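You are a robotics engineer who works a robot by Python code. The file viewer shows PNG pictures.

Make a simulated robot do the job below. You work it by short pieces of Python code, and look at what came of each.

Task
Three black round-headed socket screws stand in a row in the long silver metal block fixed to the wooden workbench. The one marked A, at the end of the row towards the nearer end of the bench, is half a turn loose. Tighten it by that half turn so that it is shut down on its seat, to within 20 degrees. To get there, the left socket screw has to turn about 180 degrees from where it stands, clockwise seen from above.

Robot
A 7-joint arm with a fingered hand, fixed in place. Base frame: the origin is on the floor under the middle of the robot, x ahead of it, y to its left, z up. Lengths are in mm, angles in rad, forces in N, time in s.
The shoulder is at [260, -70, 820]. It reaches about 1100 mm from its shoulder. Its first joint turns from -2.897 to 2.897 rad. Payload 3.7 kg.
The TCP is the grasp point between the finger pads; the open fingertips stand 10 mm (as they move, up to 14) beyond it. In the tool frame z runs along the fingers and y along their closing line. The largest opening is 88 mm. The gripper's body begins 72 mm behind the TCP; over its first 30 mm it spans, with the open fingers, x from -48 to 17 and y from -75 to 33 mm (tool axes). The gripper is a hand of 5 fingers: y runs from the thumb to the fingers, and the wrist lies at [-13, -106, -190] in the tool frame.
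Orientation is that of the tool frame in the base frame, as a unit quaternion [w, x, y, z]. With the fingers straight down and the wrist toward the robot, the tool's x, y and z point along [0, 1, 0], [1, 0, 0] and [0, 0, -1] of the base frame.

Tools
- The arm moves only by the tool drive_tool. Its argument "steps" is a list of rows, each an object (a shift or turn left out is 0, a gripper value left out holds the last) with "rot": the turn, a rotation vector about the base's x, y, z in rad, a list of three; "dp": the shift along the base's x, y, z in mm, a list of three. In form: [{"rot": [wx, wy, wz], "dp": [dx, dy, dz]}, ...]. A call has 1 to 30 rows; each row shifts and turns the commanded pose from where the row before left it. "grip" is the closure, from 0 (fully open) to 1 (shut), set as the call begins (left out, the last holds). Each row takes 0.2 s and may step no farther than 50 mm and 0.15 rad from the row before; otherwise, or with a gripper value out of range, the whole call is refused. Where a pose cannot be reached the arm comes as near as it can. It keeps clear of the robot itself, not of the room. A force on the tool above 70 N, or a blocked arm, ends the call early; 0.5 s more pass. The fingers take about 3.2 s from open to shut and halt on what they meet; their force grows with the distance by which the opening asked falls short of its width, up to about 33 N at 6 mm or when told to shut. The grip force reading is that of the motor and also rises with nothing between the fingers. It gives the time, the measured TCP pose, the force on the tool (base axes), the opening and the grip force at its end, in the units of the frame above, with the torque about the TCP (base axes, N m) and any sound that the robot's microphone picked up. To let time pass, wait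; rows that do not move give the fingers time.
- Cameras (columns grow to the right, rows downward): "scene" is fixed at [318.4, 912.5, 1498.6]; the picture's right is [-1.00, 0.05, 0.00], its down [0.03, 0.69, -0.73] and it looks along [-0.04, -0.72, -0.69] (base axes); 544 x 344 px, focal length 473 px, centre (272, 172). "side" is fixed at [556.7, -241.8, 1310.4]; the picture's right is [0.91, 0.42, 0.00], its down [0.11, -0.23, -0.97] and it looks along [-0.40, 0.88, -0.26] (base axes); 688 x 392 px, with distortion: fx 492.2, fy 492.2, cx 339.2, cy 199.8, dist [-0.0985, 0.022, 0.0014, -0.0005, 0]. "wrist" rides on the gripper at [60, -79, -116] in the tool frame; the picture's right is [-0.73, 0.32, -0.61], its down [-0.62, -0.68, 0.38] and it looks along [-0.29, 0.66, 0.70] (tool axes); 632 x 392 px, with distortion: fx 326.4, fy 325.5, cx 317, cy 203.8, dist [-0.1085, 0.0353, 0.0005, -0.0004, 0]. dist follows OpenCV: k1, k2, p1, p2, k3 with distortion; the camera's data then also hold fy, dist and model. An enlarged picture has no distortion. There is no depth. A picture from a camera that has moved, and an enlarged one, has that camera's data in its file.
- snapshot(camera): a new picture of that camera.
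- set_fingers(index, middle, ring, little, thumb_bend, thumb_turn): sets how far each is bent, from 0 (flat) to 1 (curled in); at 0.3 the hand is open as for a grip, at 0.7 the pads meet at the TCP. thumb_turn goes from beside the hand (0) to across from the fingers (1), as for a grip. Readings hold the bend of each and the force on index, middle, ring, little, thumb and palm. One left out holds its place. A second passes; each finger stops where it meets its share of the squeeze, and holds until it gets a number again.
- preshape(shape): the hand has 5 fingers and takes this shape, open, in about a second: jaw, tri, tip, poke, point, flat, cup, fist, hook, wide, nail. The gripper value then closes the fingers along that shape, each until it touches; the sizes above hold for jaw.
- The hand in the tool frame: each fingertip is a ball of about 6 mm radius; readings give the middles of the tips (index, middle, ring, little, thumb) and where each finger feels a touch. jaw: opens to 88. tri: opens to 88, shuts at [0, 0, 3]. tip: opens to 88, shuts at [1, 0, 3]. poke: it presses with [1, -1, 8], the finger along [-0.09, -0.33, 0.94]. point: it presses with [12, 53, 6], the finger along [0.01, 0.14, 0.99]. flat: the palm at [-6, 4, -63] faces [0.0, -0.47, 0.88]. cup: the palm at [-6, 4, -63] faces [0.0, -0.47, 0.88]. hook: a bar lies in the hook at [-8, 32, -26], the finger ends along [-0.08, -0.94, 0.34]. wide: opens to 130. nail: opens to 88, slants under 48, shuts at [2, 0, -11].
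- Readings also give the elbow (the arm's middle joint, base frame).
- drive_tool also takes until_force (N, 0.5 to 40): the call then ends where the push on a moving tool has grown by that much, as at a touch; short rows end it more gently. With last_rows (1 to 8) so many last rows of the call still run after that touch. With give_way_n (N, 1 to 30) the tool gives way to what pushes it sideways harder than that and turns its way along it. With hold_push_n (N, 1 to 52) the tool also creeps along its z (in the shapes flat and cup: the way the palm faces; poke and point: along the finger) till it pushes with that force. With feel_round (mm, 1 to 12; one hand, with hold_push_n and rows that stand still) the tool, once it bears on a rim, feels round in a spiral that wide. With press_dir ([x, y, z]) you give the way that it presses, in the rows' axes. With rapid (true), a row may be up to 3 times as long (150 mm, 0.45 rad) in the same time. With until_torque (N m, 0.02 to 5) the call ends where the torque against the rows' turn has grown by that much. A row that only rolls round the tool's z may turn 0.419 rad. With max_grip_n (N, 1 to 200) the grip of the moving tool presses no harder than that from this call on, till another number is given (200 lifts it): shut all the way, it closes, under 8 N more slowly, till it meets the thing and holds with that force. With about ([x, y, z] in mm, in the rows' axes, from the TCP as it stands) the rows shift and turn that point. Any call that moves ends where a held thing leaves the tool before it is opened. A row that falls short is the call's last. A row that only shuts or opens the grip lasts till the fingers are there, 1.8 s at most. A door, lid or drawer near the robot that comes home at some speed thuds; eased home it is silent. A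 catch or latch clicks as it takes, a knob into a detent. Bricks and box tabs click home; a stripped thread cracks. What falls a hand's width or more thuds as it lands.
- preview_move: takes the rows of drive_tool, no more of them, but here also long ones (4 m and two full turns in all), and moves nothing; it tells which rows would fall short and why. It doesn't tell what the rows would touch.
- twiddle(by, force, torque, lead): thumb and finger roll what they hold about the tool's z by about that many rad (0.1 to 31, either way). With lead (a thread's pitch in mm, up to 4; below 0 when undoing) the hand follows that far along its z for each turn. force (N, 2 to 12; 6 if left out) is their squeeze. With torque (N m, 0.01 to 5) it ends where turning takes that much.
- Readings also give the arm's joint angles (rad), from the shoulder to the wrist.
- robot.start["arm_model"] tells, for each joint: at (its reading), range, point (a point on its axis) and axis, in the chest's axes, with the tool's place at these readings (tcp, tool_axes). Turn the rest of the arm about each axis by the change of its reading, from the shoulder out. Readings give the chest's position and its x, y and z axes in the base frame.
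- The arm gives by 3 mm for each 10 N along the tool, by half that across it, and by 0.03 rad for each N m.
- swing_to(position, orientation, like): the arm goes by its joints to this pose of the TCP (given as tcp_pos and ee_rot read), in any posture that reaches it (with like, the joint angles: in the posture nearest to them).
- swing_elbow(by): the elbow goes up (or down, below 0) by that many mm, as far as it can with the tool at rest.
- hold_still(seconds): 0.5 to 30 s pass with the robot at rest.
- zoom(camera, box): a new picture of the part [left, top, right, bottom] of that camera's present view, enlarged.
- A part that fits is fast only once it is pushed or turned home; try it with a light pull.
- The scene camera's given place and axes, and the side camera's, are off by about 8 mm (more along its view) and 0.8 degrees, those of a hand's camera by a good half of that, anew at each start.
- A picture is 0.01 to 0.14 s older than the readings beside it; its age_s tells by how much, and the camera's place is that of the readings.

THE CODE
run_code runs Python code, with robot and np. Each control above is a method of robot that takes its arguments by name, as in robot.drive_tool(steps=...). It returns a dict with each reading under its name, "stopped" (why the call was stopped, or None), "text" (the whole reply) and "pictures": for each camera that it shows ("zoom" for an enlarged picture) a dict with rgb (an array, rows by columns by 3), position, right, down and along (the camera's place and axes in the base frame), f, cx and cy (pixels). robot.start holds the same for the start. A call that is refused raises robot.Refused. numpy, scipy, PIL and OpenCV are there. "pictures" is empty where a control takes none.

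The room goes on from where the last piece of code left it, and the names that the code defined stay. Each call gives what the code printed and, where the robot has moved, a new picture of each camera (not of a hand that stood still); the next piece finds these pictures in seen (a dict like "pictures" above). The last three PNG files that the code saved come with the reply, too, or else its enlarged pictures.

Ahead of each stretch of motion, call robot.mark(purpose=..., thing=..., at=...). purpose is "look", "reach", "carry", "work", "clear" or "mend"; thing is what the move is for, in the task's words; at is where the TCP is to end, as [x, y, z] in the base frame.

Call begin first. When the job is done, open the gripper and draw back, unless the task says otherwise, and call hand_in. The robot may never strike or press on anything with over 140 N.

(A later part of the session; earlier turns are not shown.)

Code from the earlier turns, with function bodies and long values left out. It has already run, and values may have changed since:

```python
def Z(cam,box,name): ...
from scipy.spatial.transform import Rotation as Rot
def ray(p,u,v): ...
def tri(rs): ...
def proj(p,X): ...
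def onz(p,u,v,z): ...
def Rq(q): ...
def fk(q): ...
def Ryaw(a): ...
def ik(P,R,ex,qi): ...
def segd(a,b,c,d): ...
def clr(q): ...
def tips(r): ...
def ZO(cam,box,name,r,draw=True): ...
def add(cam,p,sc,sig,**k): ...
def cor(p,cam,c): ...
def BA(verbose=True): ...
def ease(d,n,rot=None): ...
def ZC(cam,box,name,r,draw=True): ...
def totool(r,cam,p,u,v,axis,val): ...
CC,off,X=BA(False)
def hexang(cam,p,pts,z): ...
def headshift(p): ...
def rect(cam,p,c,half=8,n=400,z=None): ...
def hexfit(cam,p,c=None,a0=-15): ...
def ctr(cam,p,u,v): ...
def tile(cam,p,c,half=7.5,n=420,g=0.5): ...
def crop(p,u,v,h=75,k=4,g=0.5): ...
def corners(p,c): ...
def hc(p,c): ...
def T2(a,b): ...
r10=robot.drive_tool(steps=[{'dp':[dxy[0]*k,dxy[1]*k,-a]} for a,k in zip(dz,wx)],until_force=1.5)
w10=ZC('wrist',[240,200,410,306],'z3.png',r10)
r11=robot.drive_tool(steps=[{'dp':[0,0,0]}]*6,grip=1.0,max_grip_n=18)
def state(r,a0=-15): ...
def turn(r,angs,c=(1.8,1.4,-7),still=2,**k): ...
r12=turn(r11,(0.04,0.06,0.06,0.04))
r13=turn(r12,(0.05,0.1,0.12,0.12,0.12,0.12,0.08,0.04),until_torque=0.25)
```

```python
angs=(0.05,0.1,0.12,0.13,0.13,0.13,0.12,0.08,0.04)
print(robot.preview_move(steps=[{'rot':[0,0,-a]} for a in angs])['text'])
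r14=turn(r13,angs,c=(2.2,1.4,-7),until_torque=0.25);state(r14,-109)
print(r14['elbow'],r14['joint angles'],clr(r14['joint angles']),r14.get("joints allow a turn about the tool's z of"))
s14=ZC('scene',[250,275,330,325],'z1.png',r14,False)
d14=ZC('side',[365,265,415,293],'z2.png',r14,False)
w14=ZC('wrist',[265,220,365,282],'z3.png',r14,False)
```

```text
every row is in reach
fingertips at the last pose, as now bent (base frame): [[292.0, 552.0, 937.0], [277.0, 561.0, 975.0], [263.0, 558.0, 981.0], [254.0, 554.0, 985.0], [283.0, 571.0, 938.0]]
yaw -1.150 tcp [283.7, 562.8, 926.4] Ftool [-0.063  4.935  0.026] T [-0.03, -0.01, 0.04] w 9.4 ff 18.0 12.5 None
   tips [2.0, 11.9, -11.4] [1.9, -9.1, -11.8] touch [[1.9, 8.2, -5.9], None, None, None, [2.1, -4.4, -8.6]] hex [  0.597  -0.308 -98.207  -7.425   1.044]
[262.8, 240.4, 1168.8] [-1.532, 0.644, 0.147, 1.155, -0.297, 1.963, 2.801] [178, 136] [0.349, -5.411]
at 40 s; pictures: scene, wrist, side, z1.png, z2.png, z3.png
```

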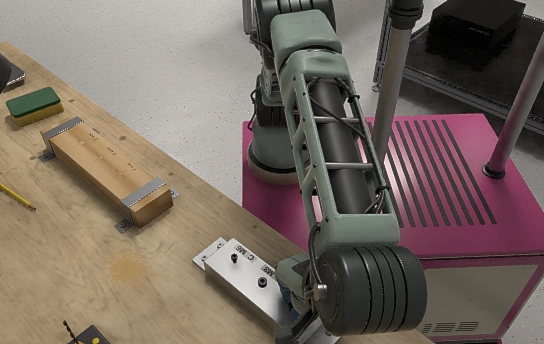

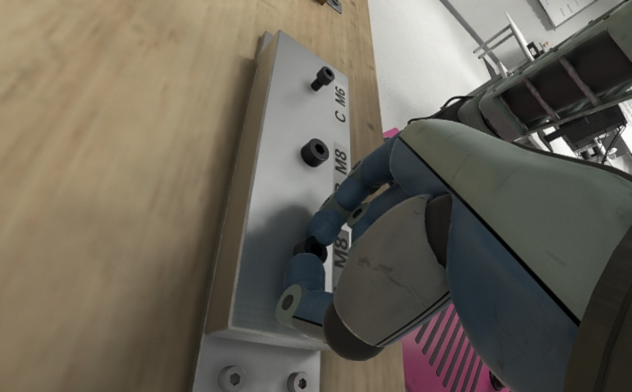

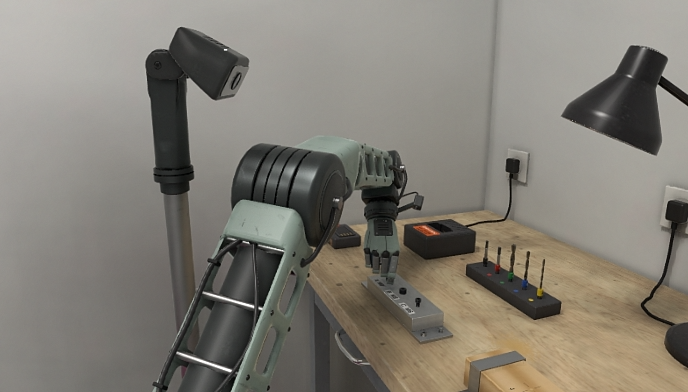

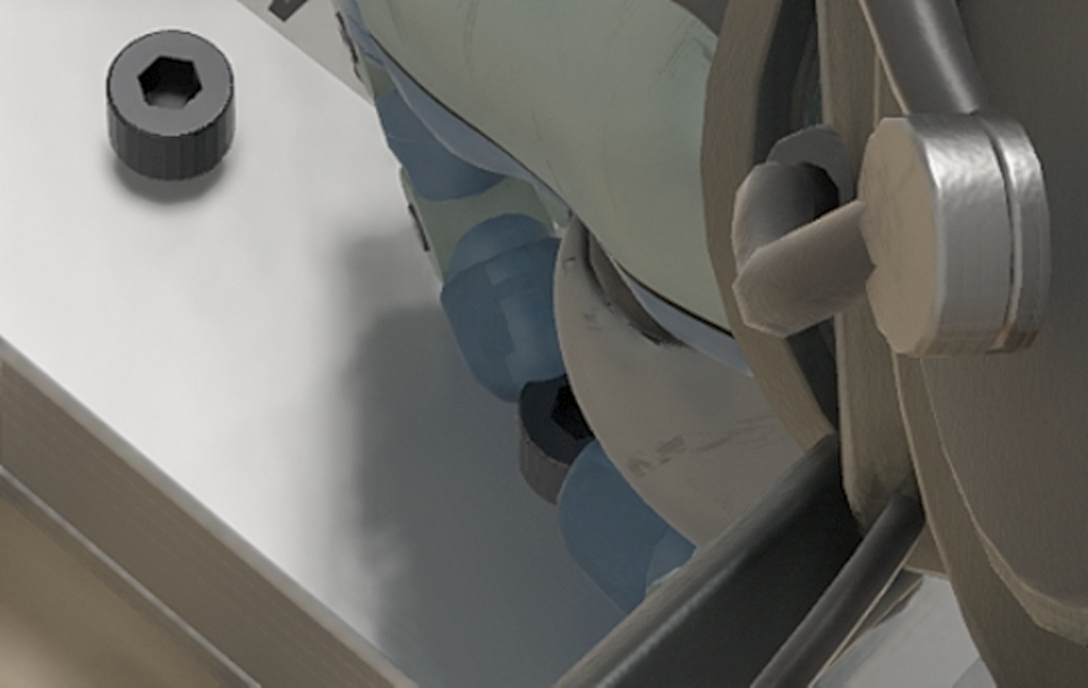

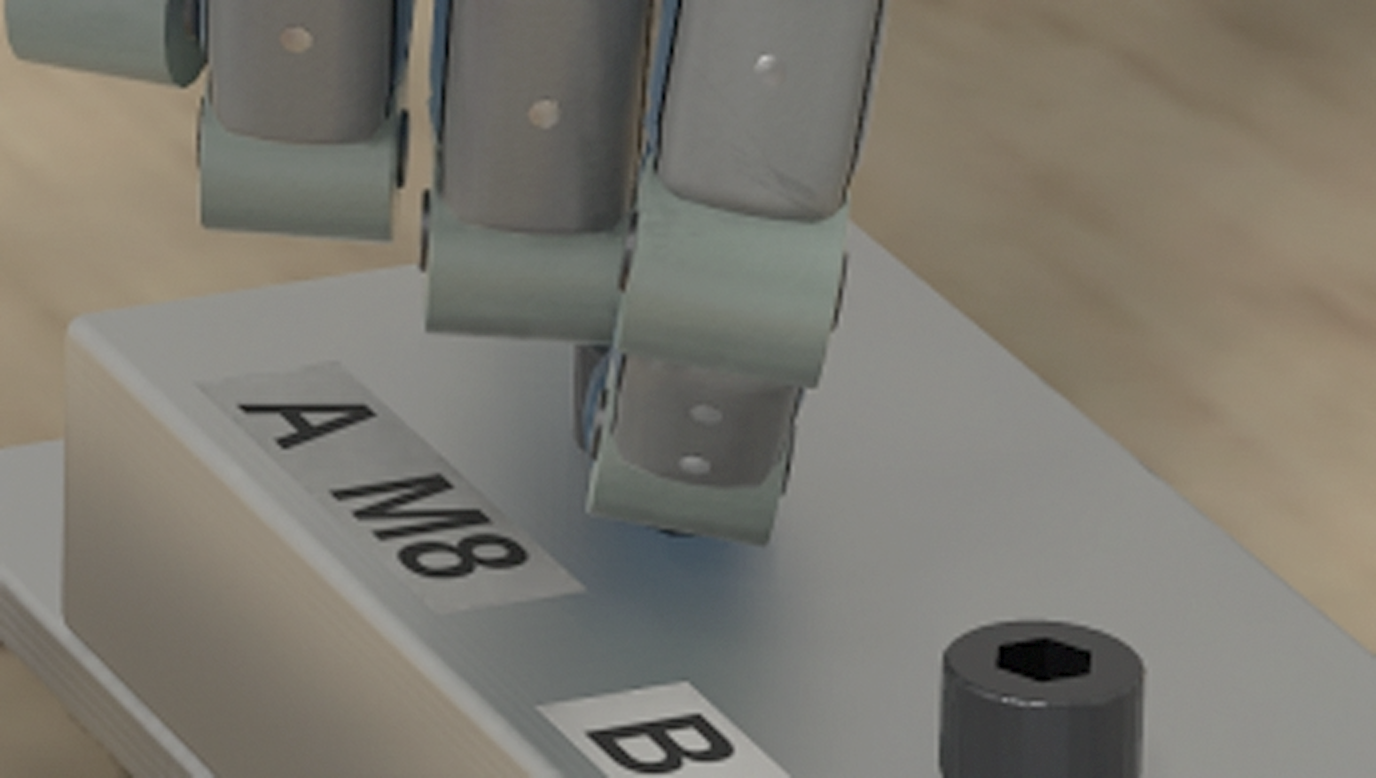

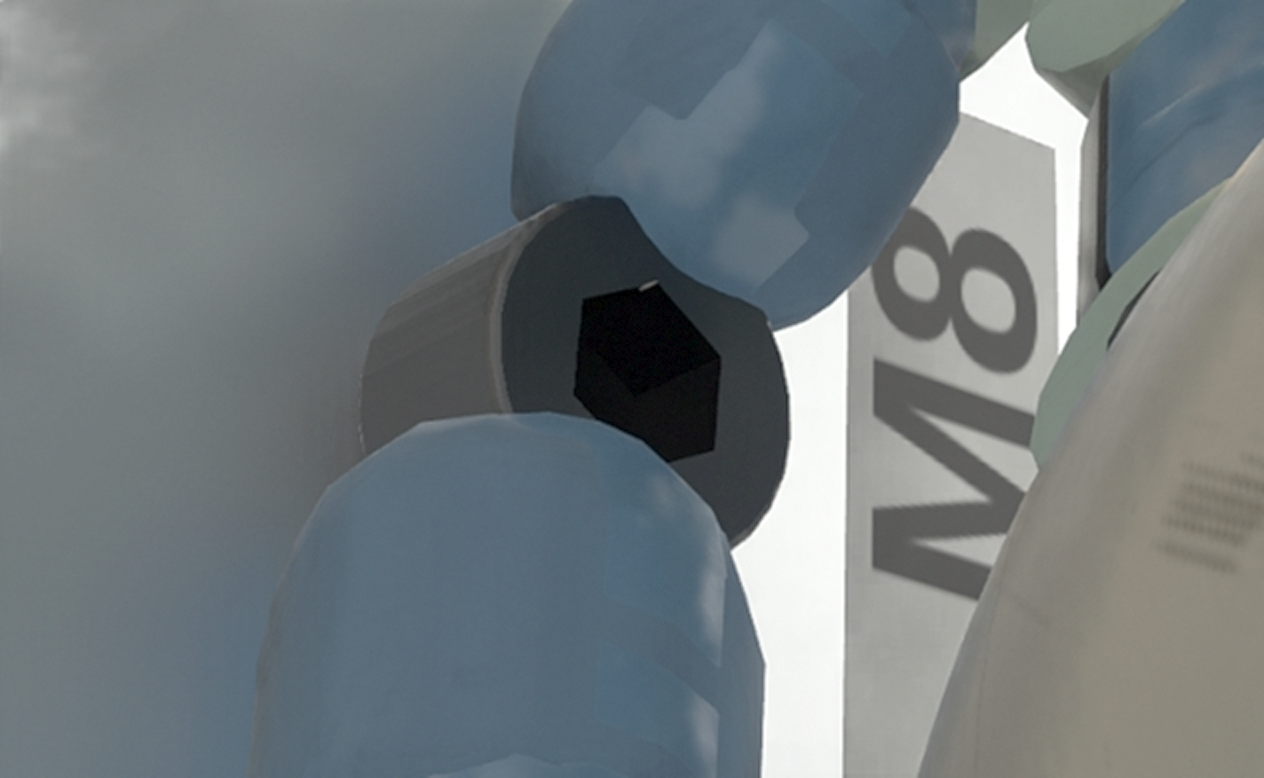

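```python
print(hexang('wrist',w14,[(583,298),(721,358),(714,450),(574,395)],X['A'][2]-0.3))
def sim(q,y0,y1,P,n=40):
    q=np.array(q,float);P=fk(q)[0];out=[]
    for yw in np.linspace(y0,y1,n+1)[1:]:
        for it in range(2):
            def e(q):
                t,R,_=fk(q);return np.r_[(t-P)/1000,Rot.from_matrix(R@Ryaw(yw).T).as_rotvec()]
            e0=e(q);J=np.array([(e(q+1e-5*np.eye(7)[i])-e0)/1e-5 for i in range(7)]).T
            q=q-np.linalg.pinv(J)@e0
        out.append(q.copy())
    return out
o=sim(r11['joint angles'],0.7,-1.15,None);print(o[-1],fk(o[-1])[2][3])
o=sim(r14['joint angles'],-1.15,0.9,None)
for q in o[7::8]: print(q,fk(q)[2][3],clr(q))
print(robot.preview_move(steps=[{'rot':[0,0,2.05/15]}]*15)['text'])
```

```text
(np.float64(11.544715712427976), array([287.68 , 563.275, 936.783]), array([3.477, 3.42 , 3.436, 3.446]))
[-1.346  0.677  0.488  1.166 -0.43   2.002  2.936] [ 311.652  247.247 1159.796]
[-1.535  0.58   0.208  1.273 -0.508  1.819  2.486] [ 260.962  219.939 1187.057] [170, 115]
[-1.513  0.498  0.27   1.416 -0.673  1.616  2.203] [ 263.     188.49  1209.777] [164, 94]
[-1.461  0.41   0.33   1.563 -0.79   1.367  1.931] [ 270.068  152.373 1231.279] [161, 80]
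[-1.376  0.327  0.388  1.692 -0.852  1.083  1.637] [ 279.728  116.201 1248.477] [165, 76]
[-1.253  0.265  0.455  1.785 -0.82   0.788  1.266] [ 291.329   86.426 1259.502] [179, 86]
every row is in reach
fingertips at the last pose, as now bent (base frame): [[290.0, 575.0, 937.0], [288.0, 558.0, 976.0], [298.0, 548.0, 981.0], [305.0, 541.0, 986.0], [277.0, 558.0, 938.0]]
at 40 s; pictures: scene, wrist, side
```

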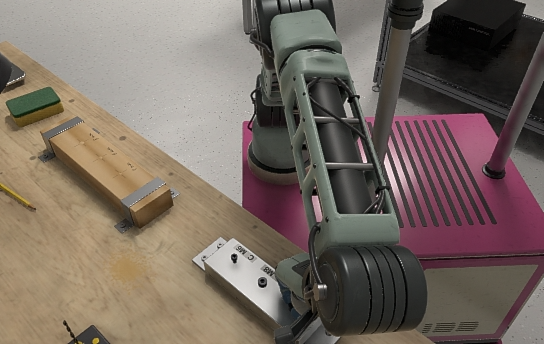

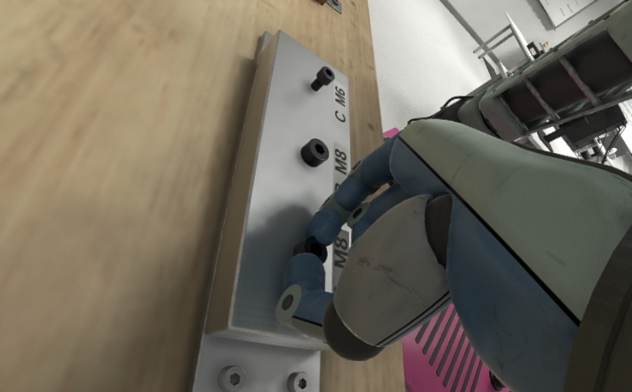

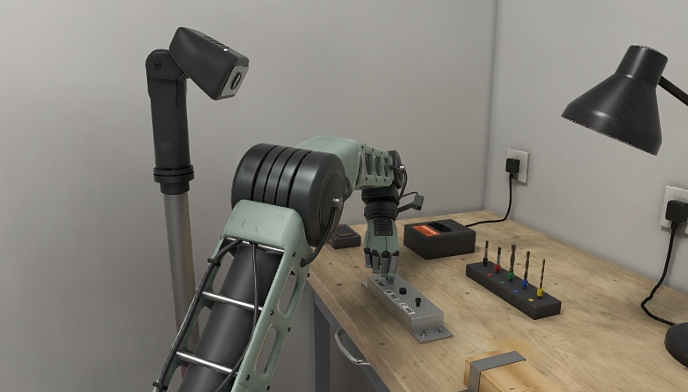

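```python
robot.mark(purpose='work',thing='socket screw A',at=[285.8,560.8,926.6])
back=[0.05,0.1,0.14]+[0.145]*10+[0.13,0.09,0.04]
rows=[{'dp':[0,0,0.4]}]*4+[{'rot':[0,0,a]} for a in back]
for i in (-3,-2,-1): rows[i]['dp']=[0,0,-0.5]
print(sum(back))
r15=robot.drive_tool(steps=rows,grip=0.74,about=(Rq(r14['ee_rot'])@np.array([2.0,1.4,-7])).tolist())
state(r15,-108)
print(r15['elbow'],r15['joint angles'],clr(r15['joint angles']),r15.get("joints allow a turn about the tool's z of"))
s15=ZC('scene',[263,287,323,325],'z1.png',r15,False)
d15=ZC('side',[365,265,415,293],'z2.png',r15,False)
w15=ZC('wrist',[240,200,410,306],'z3.png',r15,False)
headshift(d15)
```

```text
2.0
yaw 0.851 tcp [286.8, 561.4, 926.9] Ftool [-0.545  0.743 -0.303] T [0.06, -0.01, 0.01] w 22.7 ff 1.2 0.1 None
   tips [2.0, 16.9, -10.8] [1.7, -17.9, -10.2] touch [[4.9, 14.2, -5.2], None, None, None, None] hex [  -0.046    0.089 -108.647    2.998    0.119]
[271.4, 84.3, 1258.8] [-1.408, 0.255, 0.269, 1.782, -0.766, 0.785, 1.271] [168, 76] [2.443, -3.491]
shift px A,B [array([-0.184,  2.183]), array([-0.224,  0.011])] px/mm 6.817824770852667 A sank mm 0.3202455793115264 deg 92.23072684171962
at 46 s; pictures: scene, wrist, side, z1.png, z2.png, z3.png
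```

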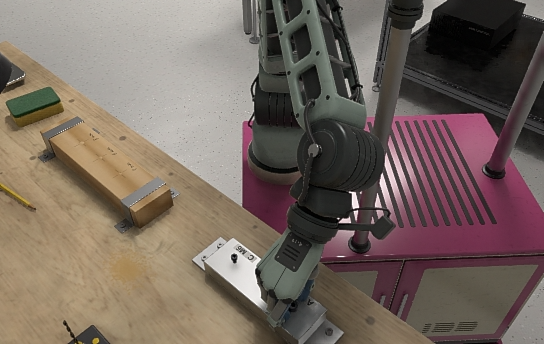

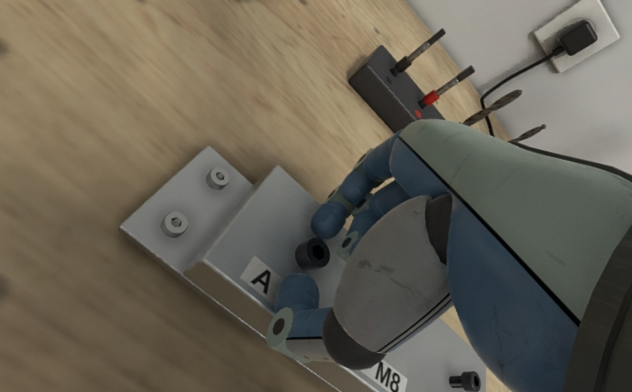

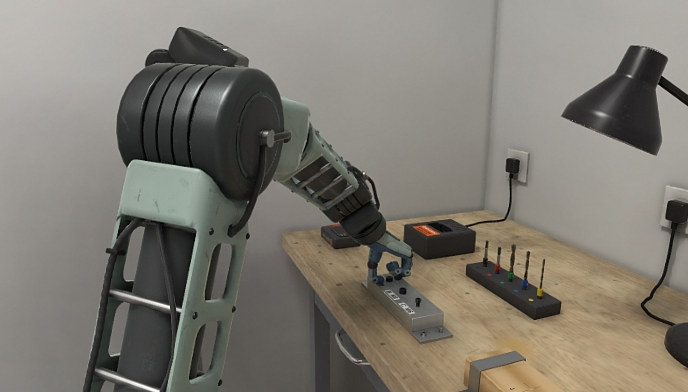

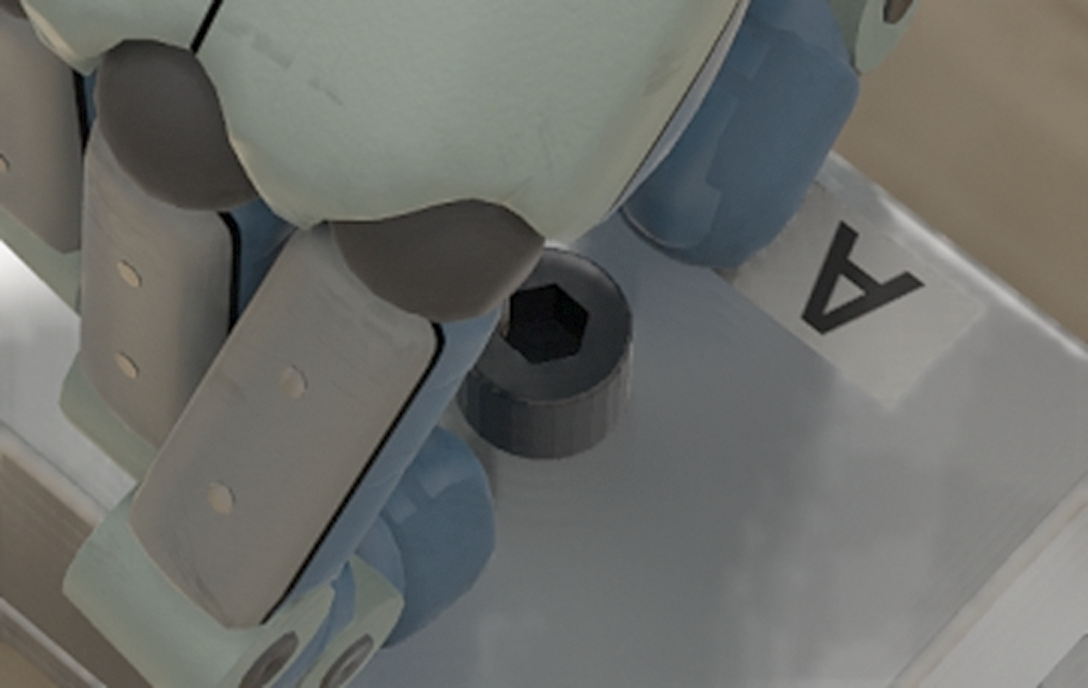

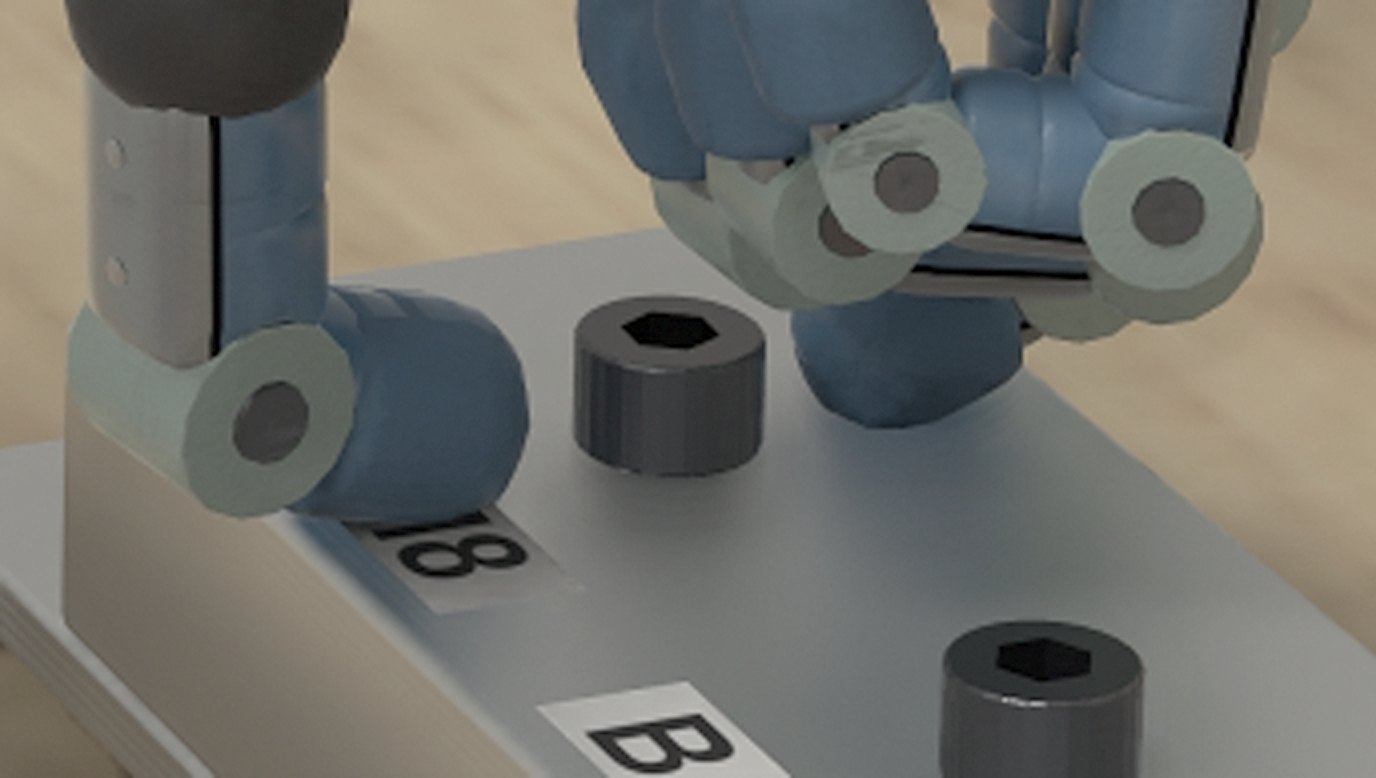

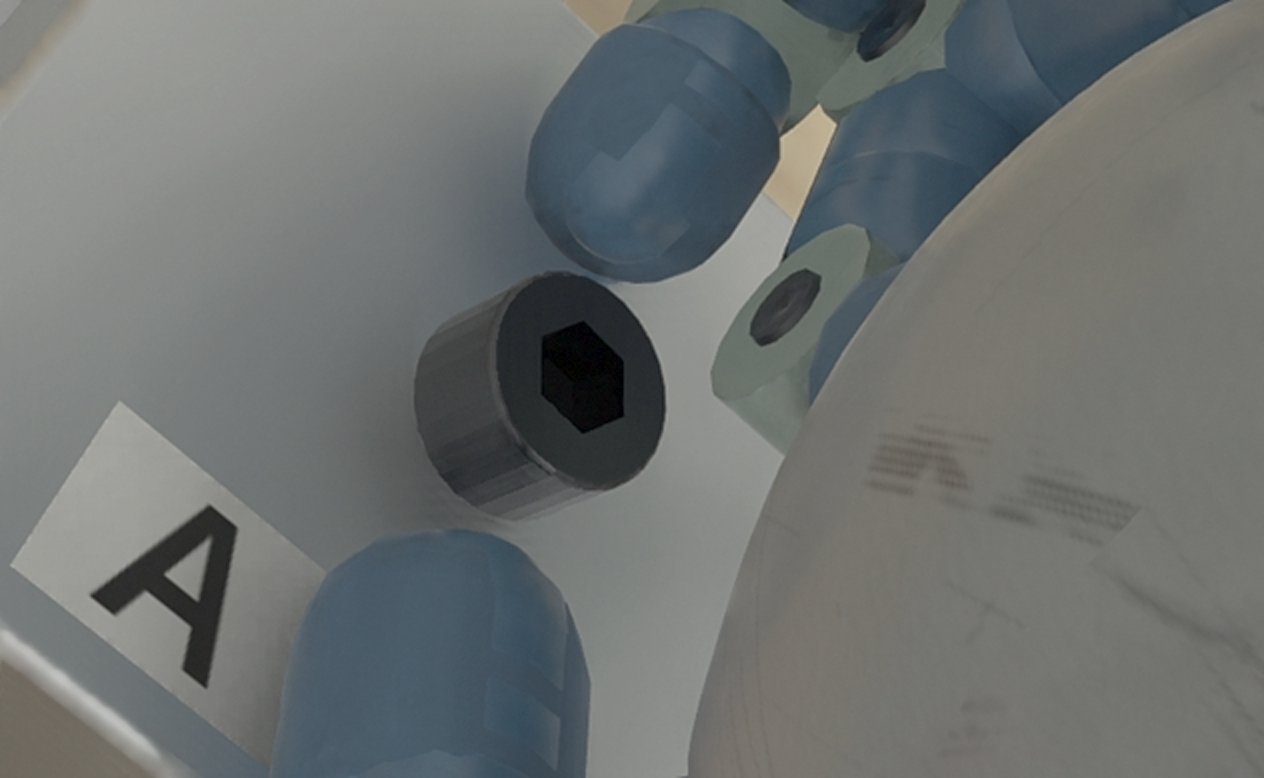

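```python
print(totool(r15,'wrist',w15,583,377,2,-9.9))
R15=Rq(r15['ee_rot']);dd=R15@np.array([0.6,-0.2,0])
robot.mark(purpose='work',thing='socket screw A',at=[284.2,562.3,926.4])
r16=robot.drive_tool(steps=[{'dp':(dd/2).tolist()}]*2+[{'dp':[0,0,0]}]*4,grip=1.0,max_grip_n=18);state(r16,-108)
if min(r16['finger forces'][0],r16['finger forces'][4])>10 and r16['grip_width']>8:
    r17=turn(r16,[0.04,0.08]+[0.126]*10+[0.08,0.04],c=(2.0,1.3,-7),until_torque=0.2);state(r17,-184)
    print(r17['elbow'],r17['joint angles'],clr(r17['joint angles']),r17.get("joints allow a turn about the tool's z of"))
    s17=ZC('scene',[263,287,323,325],'z1.png',r17,False)
    d17=ZC('side',[365,265,415,293],'z2.png',r17,False)
    w17=ZC('wrist',[265,220,365,282],'z3.png',r17,False)
```

```text
[ 1.937 -0.343 -9.9  ]
yaw 0.847 tcp [288.7, 560.6, 927.0] Ftool [-1.886  2.327 -1.801] T [0.05, 0.01, -0.02] w 8.6 ff 16.2 13.6 None
   tips [3.1, 9.9, -10.4] [3.4, -10.4, -12.2] touch [[1.5, 6.7, -6.2], None, None, None, [0.9, -7.2, -8.7]] hex [  -1.205    0.504 -105.57     3.935    0.302]
yaw -0.649 tcp [285.9, 562.2, 927.6] Ftool [ 0.888  6.945 -1.994] T [-0.03, 0.01, 0.0] w 6.8 ff 20.1 11.7 None
   tips [3.2, 10.3, -9.1] [2.7, -9.1, -12.6] touch [[1.3, 7.6, -5.2], None, None, None, [-0.1, -6.9, -6.6]] hex [   0.074    0.231 -185.025    3.005    0.061]
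[240.7, 207.1, 1194.5] [-1.628, 0.553, 0.065, 1.307, -0.492, 1.751, 2.367] [149, 100] [0.873, -4.887]
at 52 s; pictures: scene, wrist, side, z1.png, z2.png, z3.png
```

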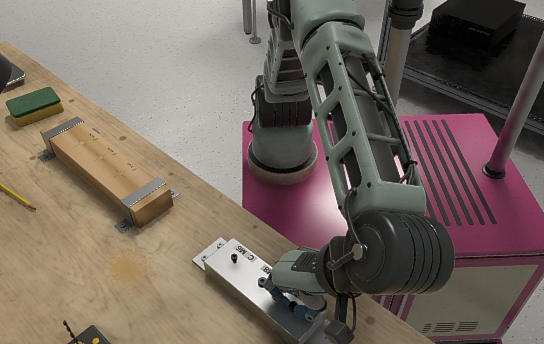

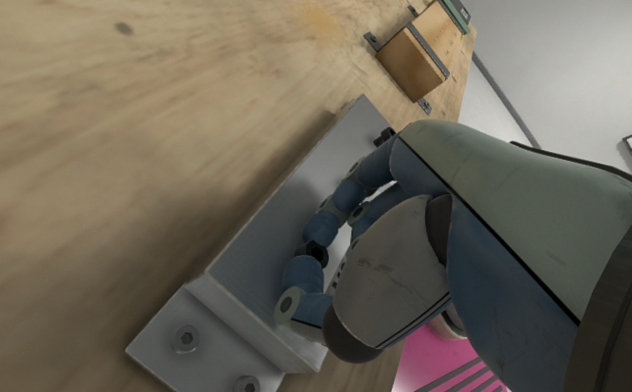

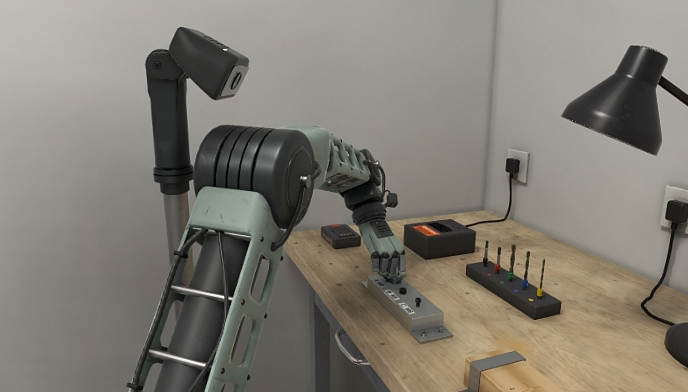

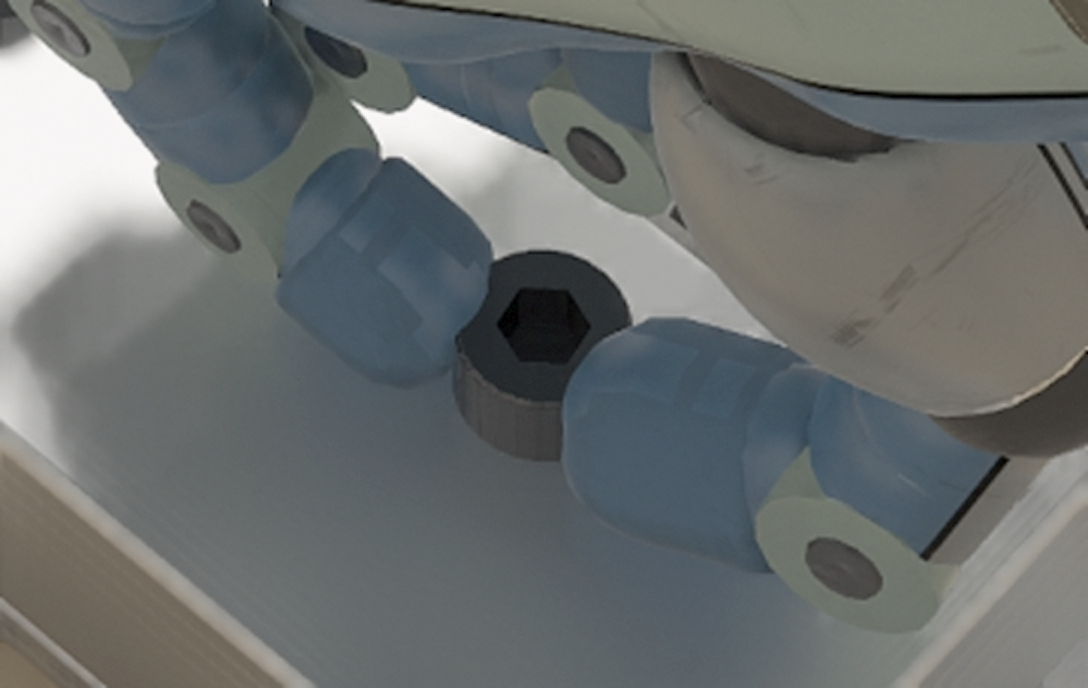

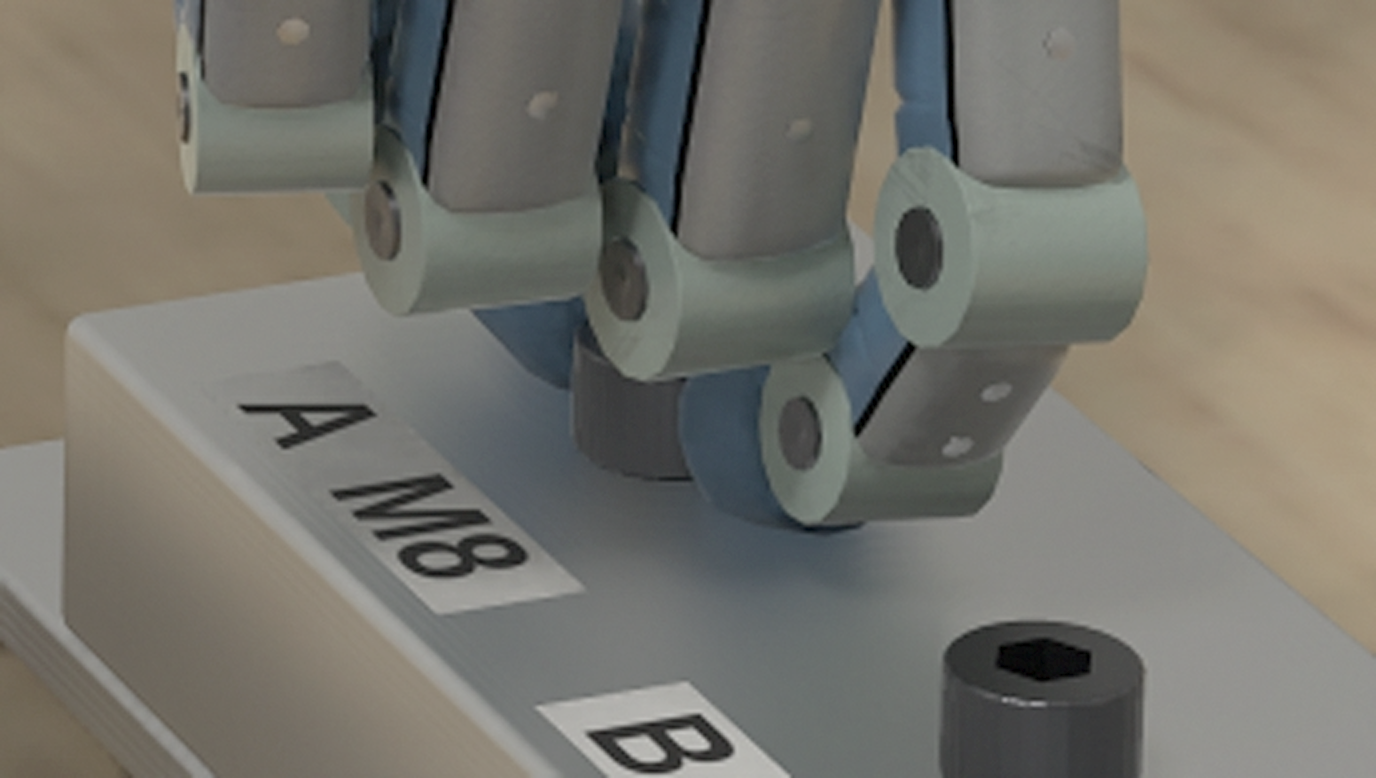

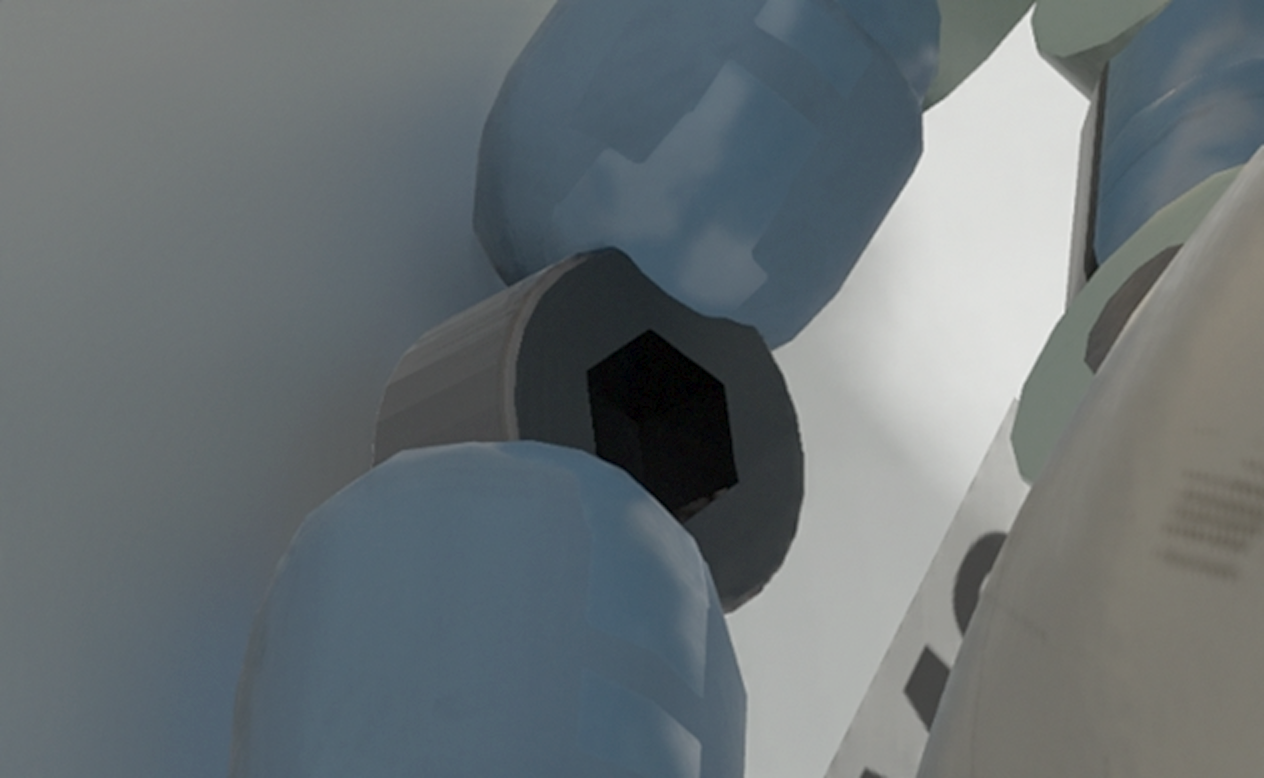

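```python
R17=Rq(r17['ee_rot']);dd=R17@np.array([0,0.6,0])
rows=[{'rot':[0,0,-0.045]} for i in range(8)]+[{'dp':[0,0,0]}]*2
for i in range(3): rows[i]['dp']=(dd/3).tolist()
r18=robot.drive_tool(steps=rows,about=(R17@np.array([2.0,0.5,-7])).tolist(),until_torque=0.12);state(r18,-195)
s18=ZC('scene',[263,287,323,325],'z1.png',r18,False)
d18=ZC('side',[365,265,415,293],'z2.png',r18,False)
w18=ZC('wrist',[265,220,365,282],'z3.png',r18,False)
print(r18['text'])
```

```text
yaw -1.010 tcp [285.7, 562.3, 927.4] Ftool [ 3.03   6.343 -0.991] T [-0.02, 0.04, 0.02] w 7.3 ff 19.9 12.6 None
   tips [3.3, 10.7, -10.2] [1.9, -10.4, -12.4] touch [[1.5, 7.0, -5.1], None, None, None, [0.0, -6.5, -7.7]] hex [   2.124   -0.004 -192.206    4.877    0.135]
clock: 54.8
tcp_pos: [285.7, 562.3, 927.4]
ee_rot: [-0.001, 0.961, 0.277, 0.001]
force: [5.4, -4.2, 1.6]
mean force: [5.94, -3.76, 0.99]
ft_torque: [-0.02, 0.04, 0.02]
grip_width: 7.3
gripper_force: 18.6
shape: nail
bend: [0.73, 1.0, 1.0, 1.0, 0.5, 1.0]
finger forces: [19.9, 0.0, 0.0, 0.0, 12.6, 0.1]
fingertips: [[3.3, 10.7, -10.2], [-6.8, -1.8, -49.8], [-21.1, -4.6, -54.6], [-30.5, -5.0, -58.2], [1.9, -10.4, -12.4]]
touch: [[1.5, 7.0, -5.1], -, -, -, [0.0, -6.5, -7.7]]
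joint angles: [-1.625, 0.616, 0.009, 1.199, -0.318, 1.895, 2.634]
elbow: [240.1, 233.7, 1177.9]
joints allow a turn about the tool's z of: [0.524, -5.236]
chest position: [261.4, 0.3, 819.3]
chest axes: [[1.0, 0.0, -0.0008], [0.0, 1.0, -0.0008], [0.0008, 0.0008, 1.0]]
at 55 s; pictures: scene, wrist, side, z1.png, z2.png, z3.png
```

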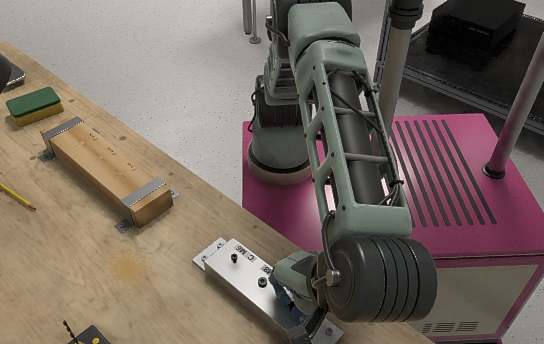

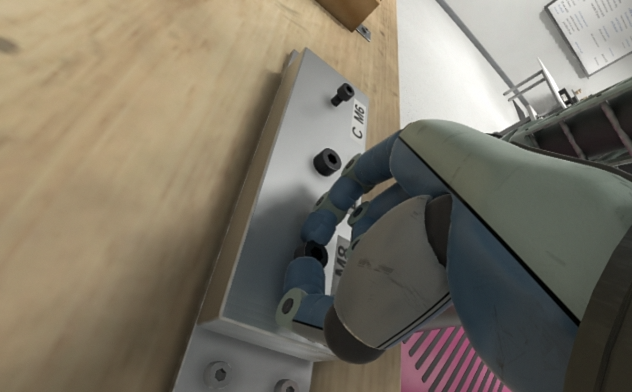

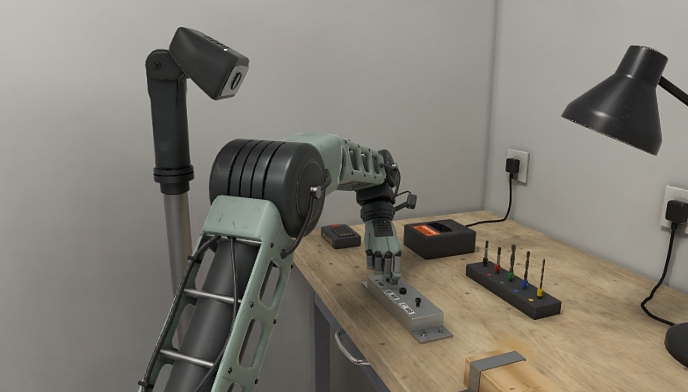

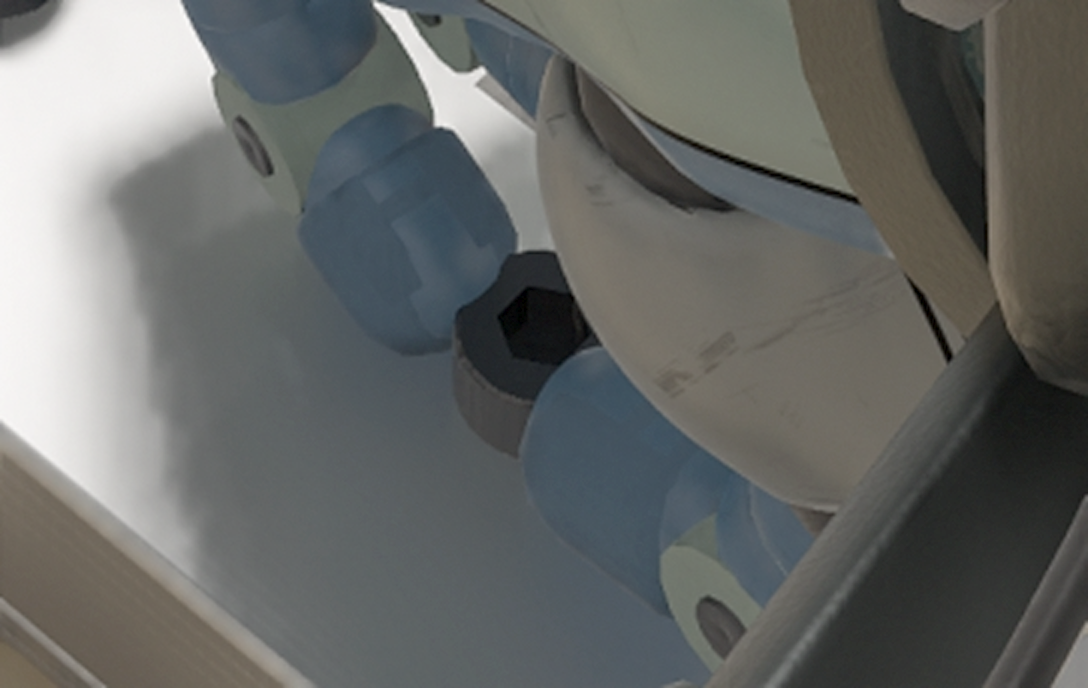

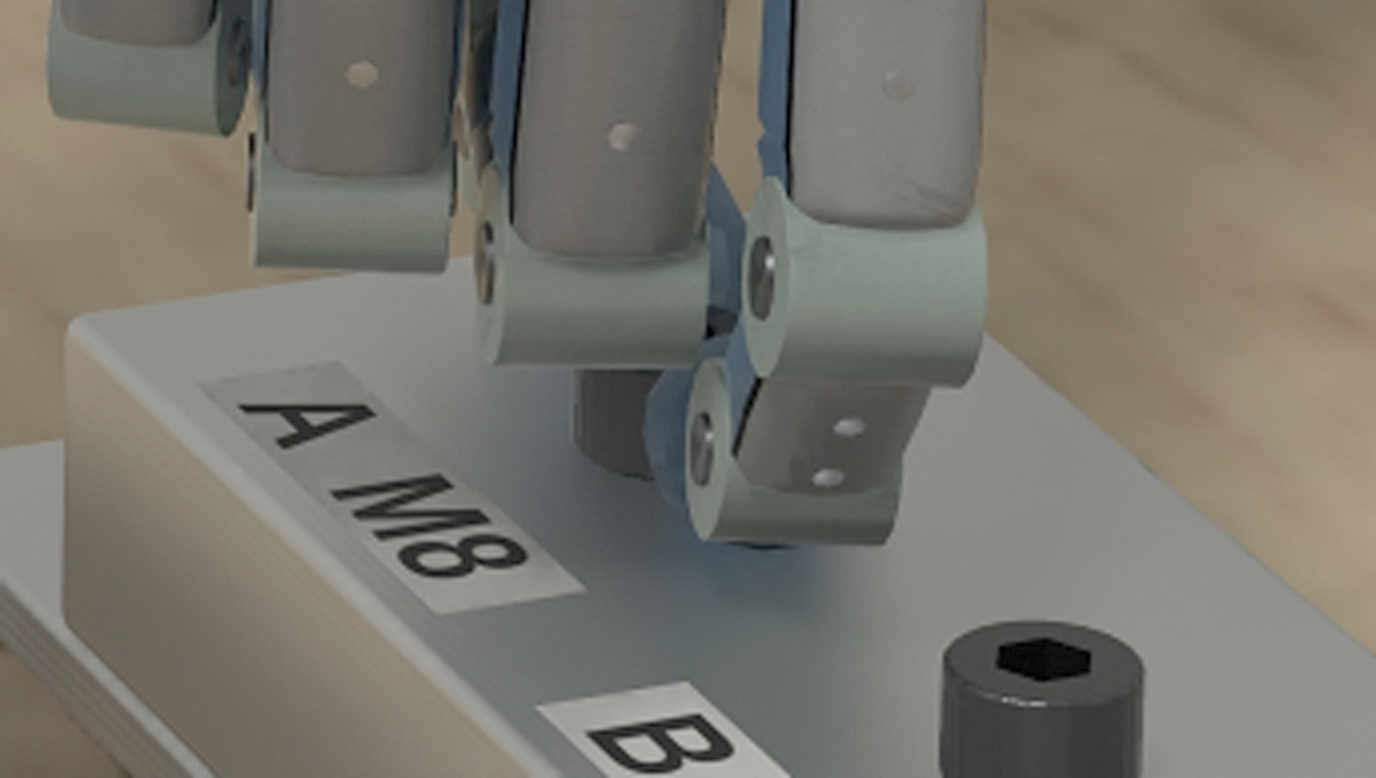

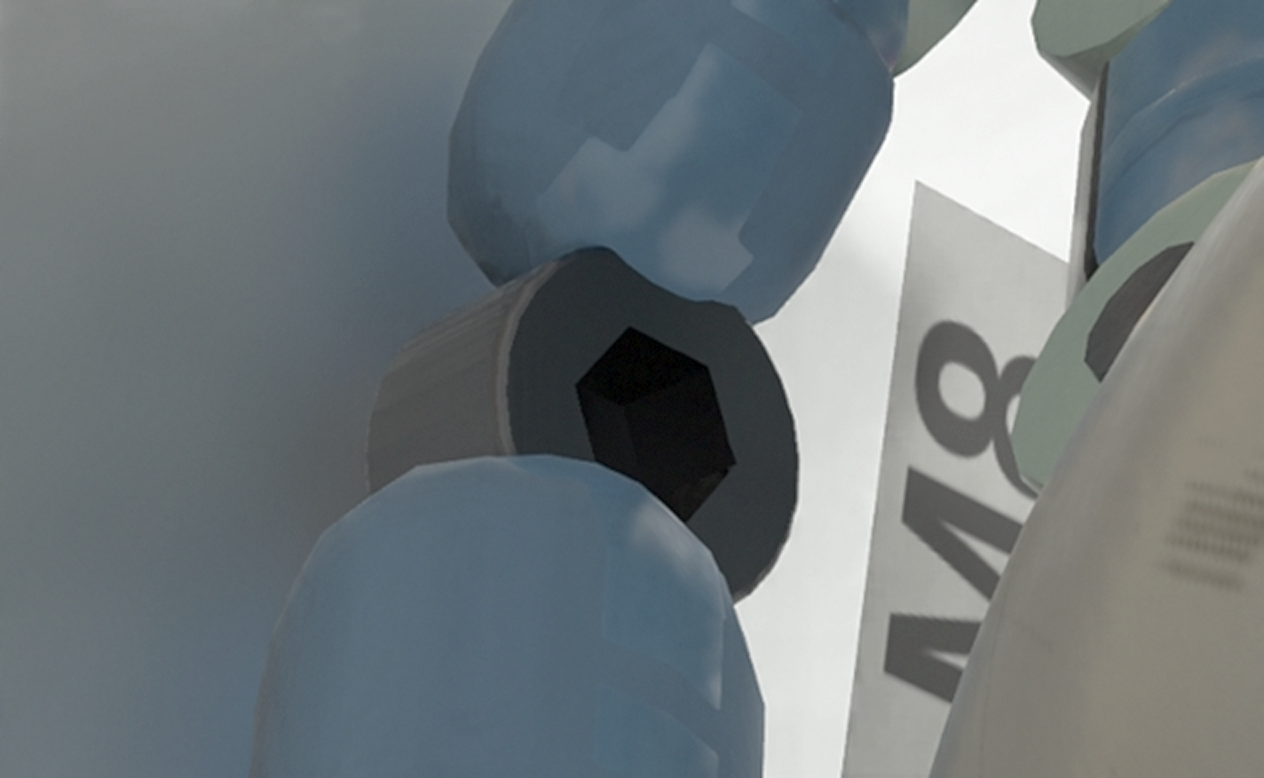

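```python
def edgeang(cam,p,pts,z):
    W=np.array([onz(cor(p,cam,CC),u/2,v/2,z) for u,v in pts]);E=np.diff(W,axis=0);a=np.arctan2(E[:,1],E[:,0])
    return np.degrees(np.angle(np.exp(6j*a).sum())/6),np.linalg.norm(E,axis=1)
print(edgeang('wrist',w17,[(587,372),(650,329),(723,384),(738,482)],936.5))
print(edgeang('wrist',w18,[(576,386),(631,326),(708,366),(736,463)],936.5))
```

```text
(np.float64(-4.260740770632812), array([3.441, 3.386, 3.423]))
(np.float64(-14.868085337799132), array([3.482, 3.326, 3.381]))
at 55 s; pictures: none, as the robot has not moved
```

```python
q=np.array(r18['joint angles']);P0,Rr,_=fk(q);ok=True
for h in np.linspace(0,80,9)[1:]:
    for it in range(3):
        def e(q):
            t,R,_=fk(q);return np.r_[(t-P0-[0,0,h])/1000,Rot.from_matrix(R@Rr.T).as_rotvec()]
        e0=e(q);J=np.array([(e(q+1e-5*np.eye(7)[i])-e0)/1e-5 for i in range(7)]).T
        q=q-np.linalg.pinv(J)@e0
print(q,fk(q)[2][3],clr(q))
rows=[{'dp':[0,0,0.4]}]*4+ease([0,0,78],7)
pv=robot.preview_move(steps=rows)['text'];print(pv)
if 'every row is in reach' in pv and clr(q)[1]>80:
    robot.mark(purpose='clear',thing='socket screw A',at=[285,562,1006])
    r19=robot.drive_tool(steps=rows,grip=0.62)
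    print(r19['text'])
    s19=ZC('scene',[215,235,345,317],'z1.png',r19,False)
    d19=ZC('side',[365,265,415,293],'z2.png',r19,False)
    headshift(d19);print(hexfit('side',d19,c=X['A']-[0,0,0.625]))
    a=ZC('side',[378,270,414,299],'z3.png',r19,False)
```

```text
[-1.627  0.605  0.005  1.025 -0.343  2.07   2.568] [ 242.08   229.378 1179.009] [154, 110]
would fall short: row 10, 11 (row 10: the arm would meet the robot's body; short by 8.0 mm and 0.0 rad; no clear posture reaches the last pose from here; it does with the tool turned by [0.227, 0.14, 0.0] rad about the base axes)
fingertips at the last pose, as now bent (base frame): [[293.0, 557.0, 1015.0], [277.0, 561.0, 1054.0], [264.0, 555.0, 1060.0], [255.0, 551.0, 1064.0], [280.0, 573.0, 1017.0]]
at 55 s; pictures: scene, wrist, side
```

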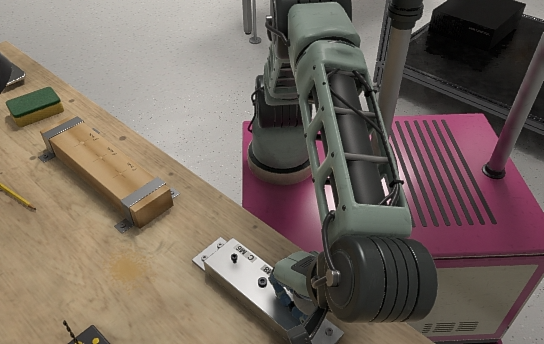

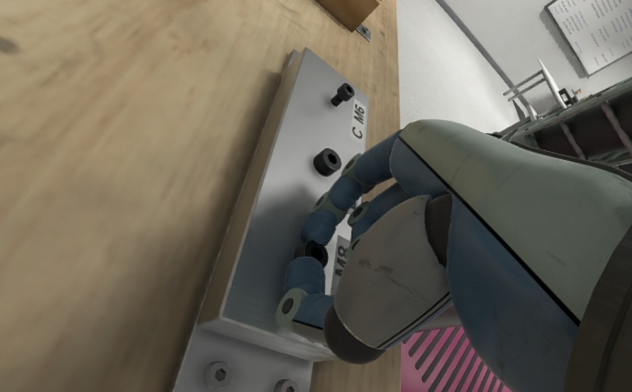

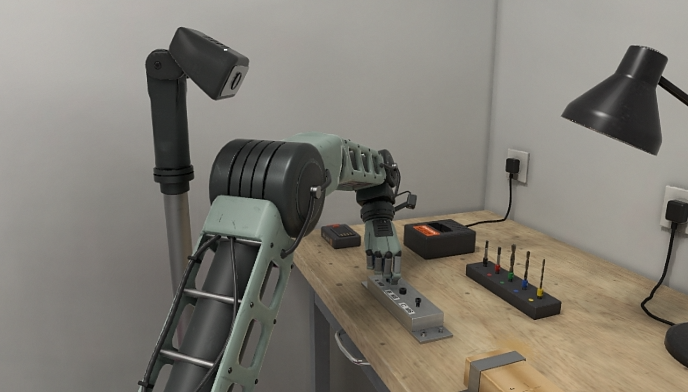

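```python
rv=np.array([0.25,0.1,0.25])
rows=[{'dp':[0,0,0.4]}]*4+[{'dp':[0,0,8]},{'dp':[0,0,15]}]
for dz_,k in zip((18,17,14,10,6,3),(0.1,0.2,0.24,0.22,0.16,0.08)):
    rows.append({'dp':[55*k,-20*k,dz_],'rot':(rv*k).tolist()})
q=np.array(r18['joint angles']);Pc,Rc,_=fk(q);mn=999;q6=0
for row in rows:
    Pc=Pc+row['dp'];Rc=Rot.from_rotvec(row.get('rot',[0,0,0])).as_matrix()@Rc
    for it in range(3):
        def e(q):
            t,R,_=fk(q);return np.r_[(t-Pc)/1000,Rot.from_matrix(R@Rc.T).as_rotvec()]
        e0=e(q);J=np.array([(e(q+1e-5*np.eye(7)[i])-e0)/1e-5 for i in range(7)]).T
        q=q-np.linalg.pinv(J)@e0
    mn=min(mn,clr(q)[1]);q6=max(q6,q[5])
print(q,fk(q)[2][3],mn,q6)
pv=robot.preview_move(steps=rows)['text'];print(pv)
if 'every row is in reach' in pv and mn>80:
    robot.mark(purpose='clear',thing='socket screw A',at=[340,542,1020])
    r19=robot.drive_tool(steps=rows,grip=0.0)
    print(r19['text'])
    s19=ZC('scene',[215,235,345,317],'z1.png',r19,False)
    d19=ZC('side',[365,265,415,293],'z2.png',r19,False)
    headshift(d19);print(hexfit('side',d19,c=X['A']-[0,0,0.625]))
    a=ZC('side',[350,255,470,345],'z3.png',r19,False)
```

```text
[-1.508  0.38   0.045  1.313 -0.356  1.659  2.346] [ 270.746  141.861 1236.759] 76 1.9464173489931418
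every row is in reach
fingertips at the last pose, as now bent (base frame): [[350.0, 537.0, 1026.0], [339.0, 528.0, 1066.0], [329.0, 518.0, 1071.0], [321.0, 511.0, 1074.0], [335.0, 548.0, 1033.0]]
at 55 s; pictures: scene, wrist, side
```

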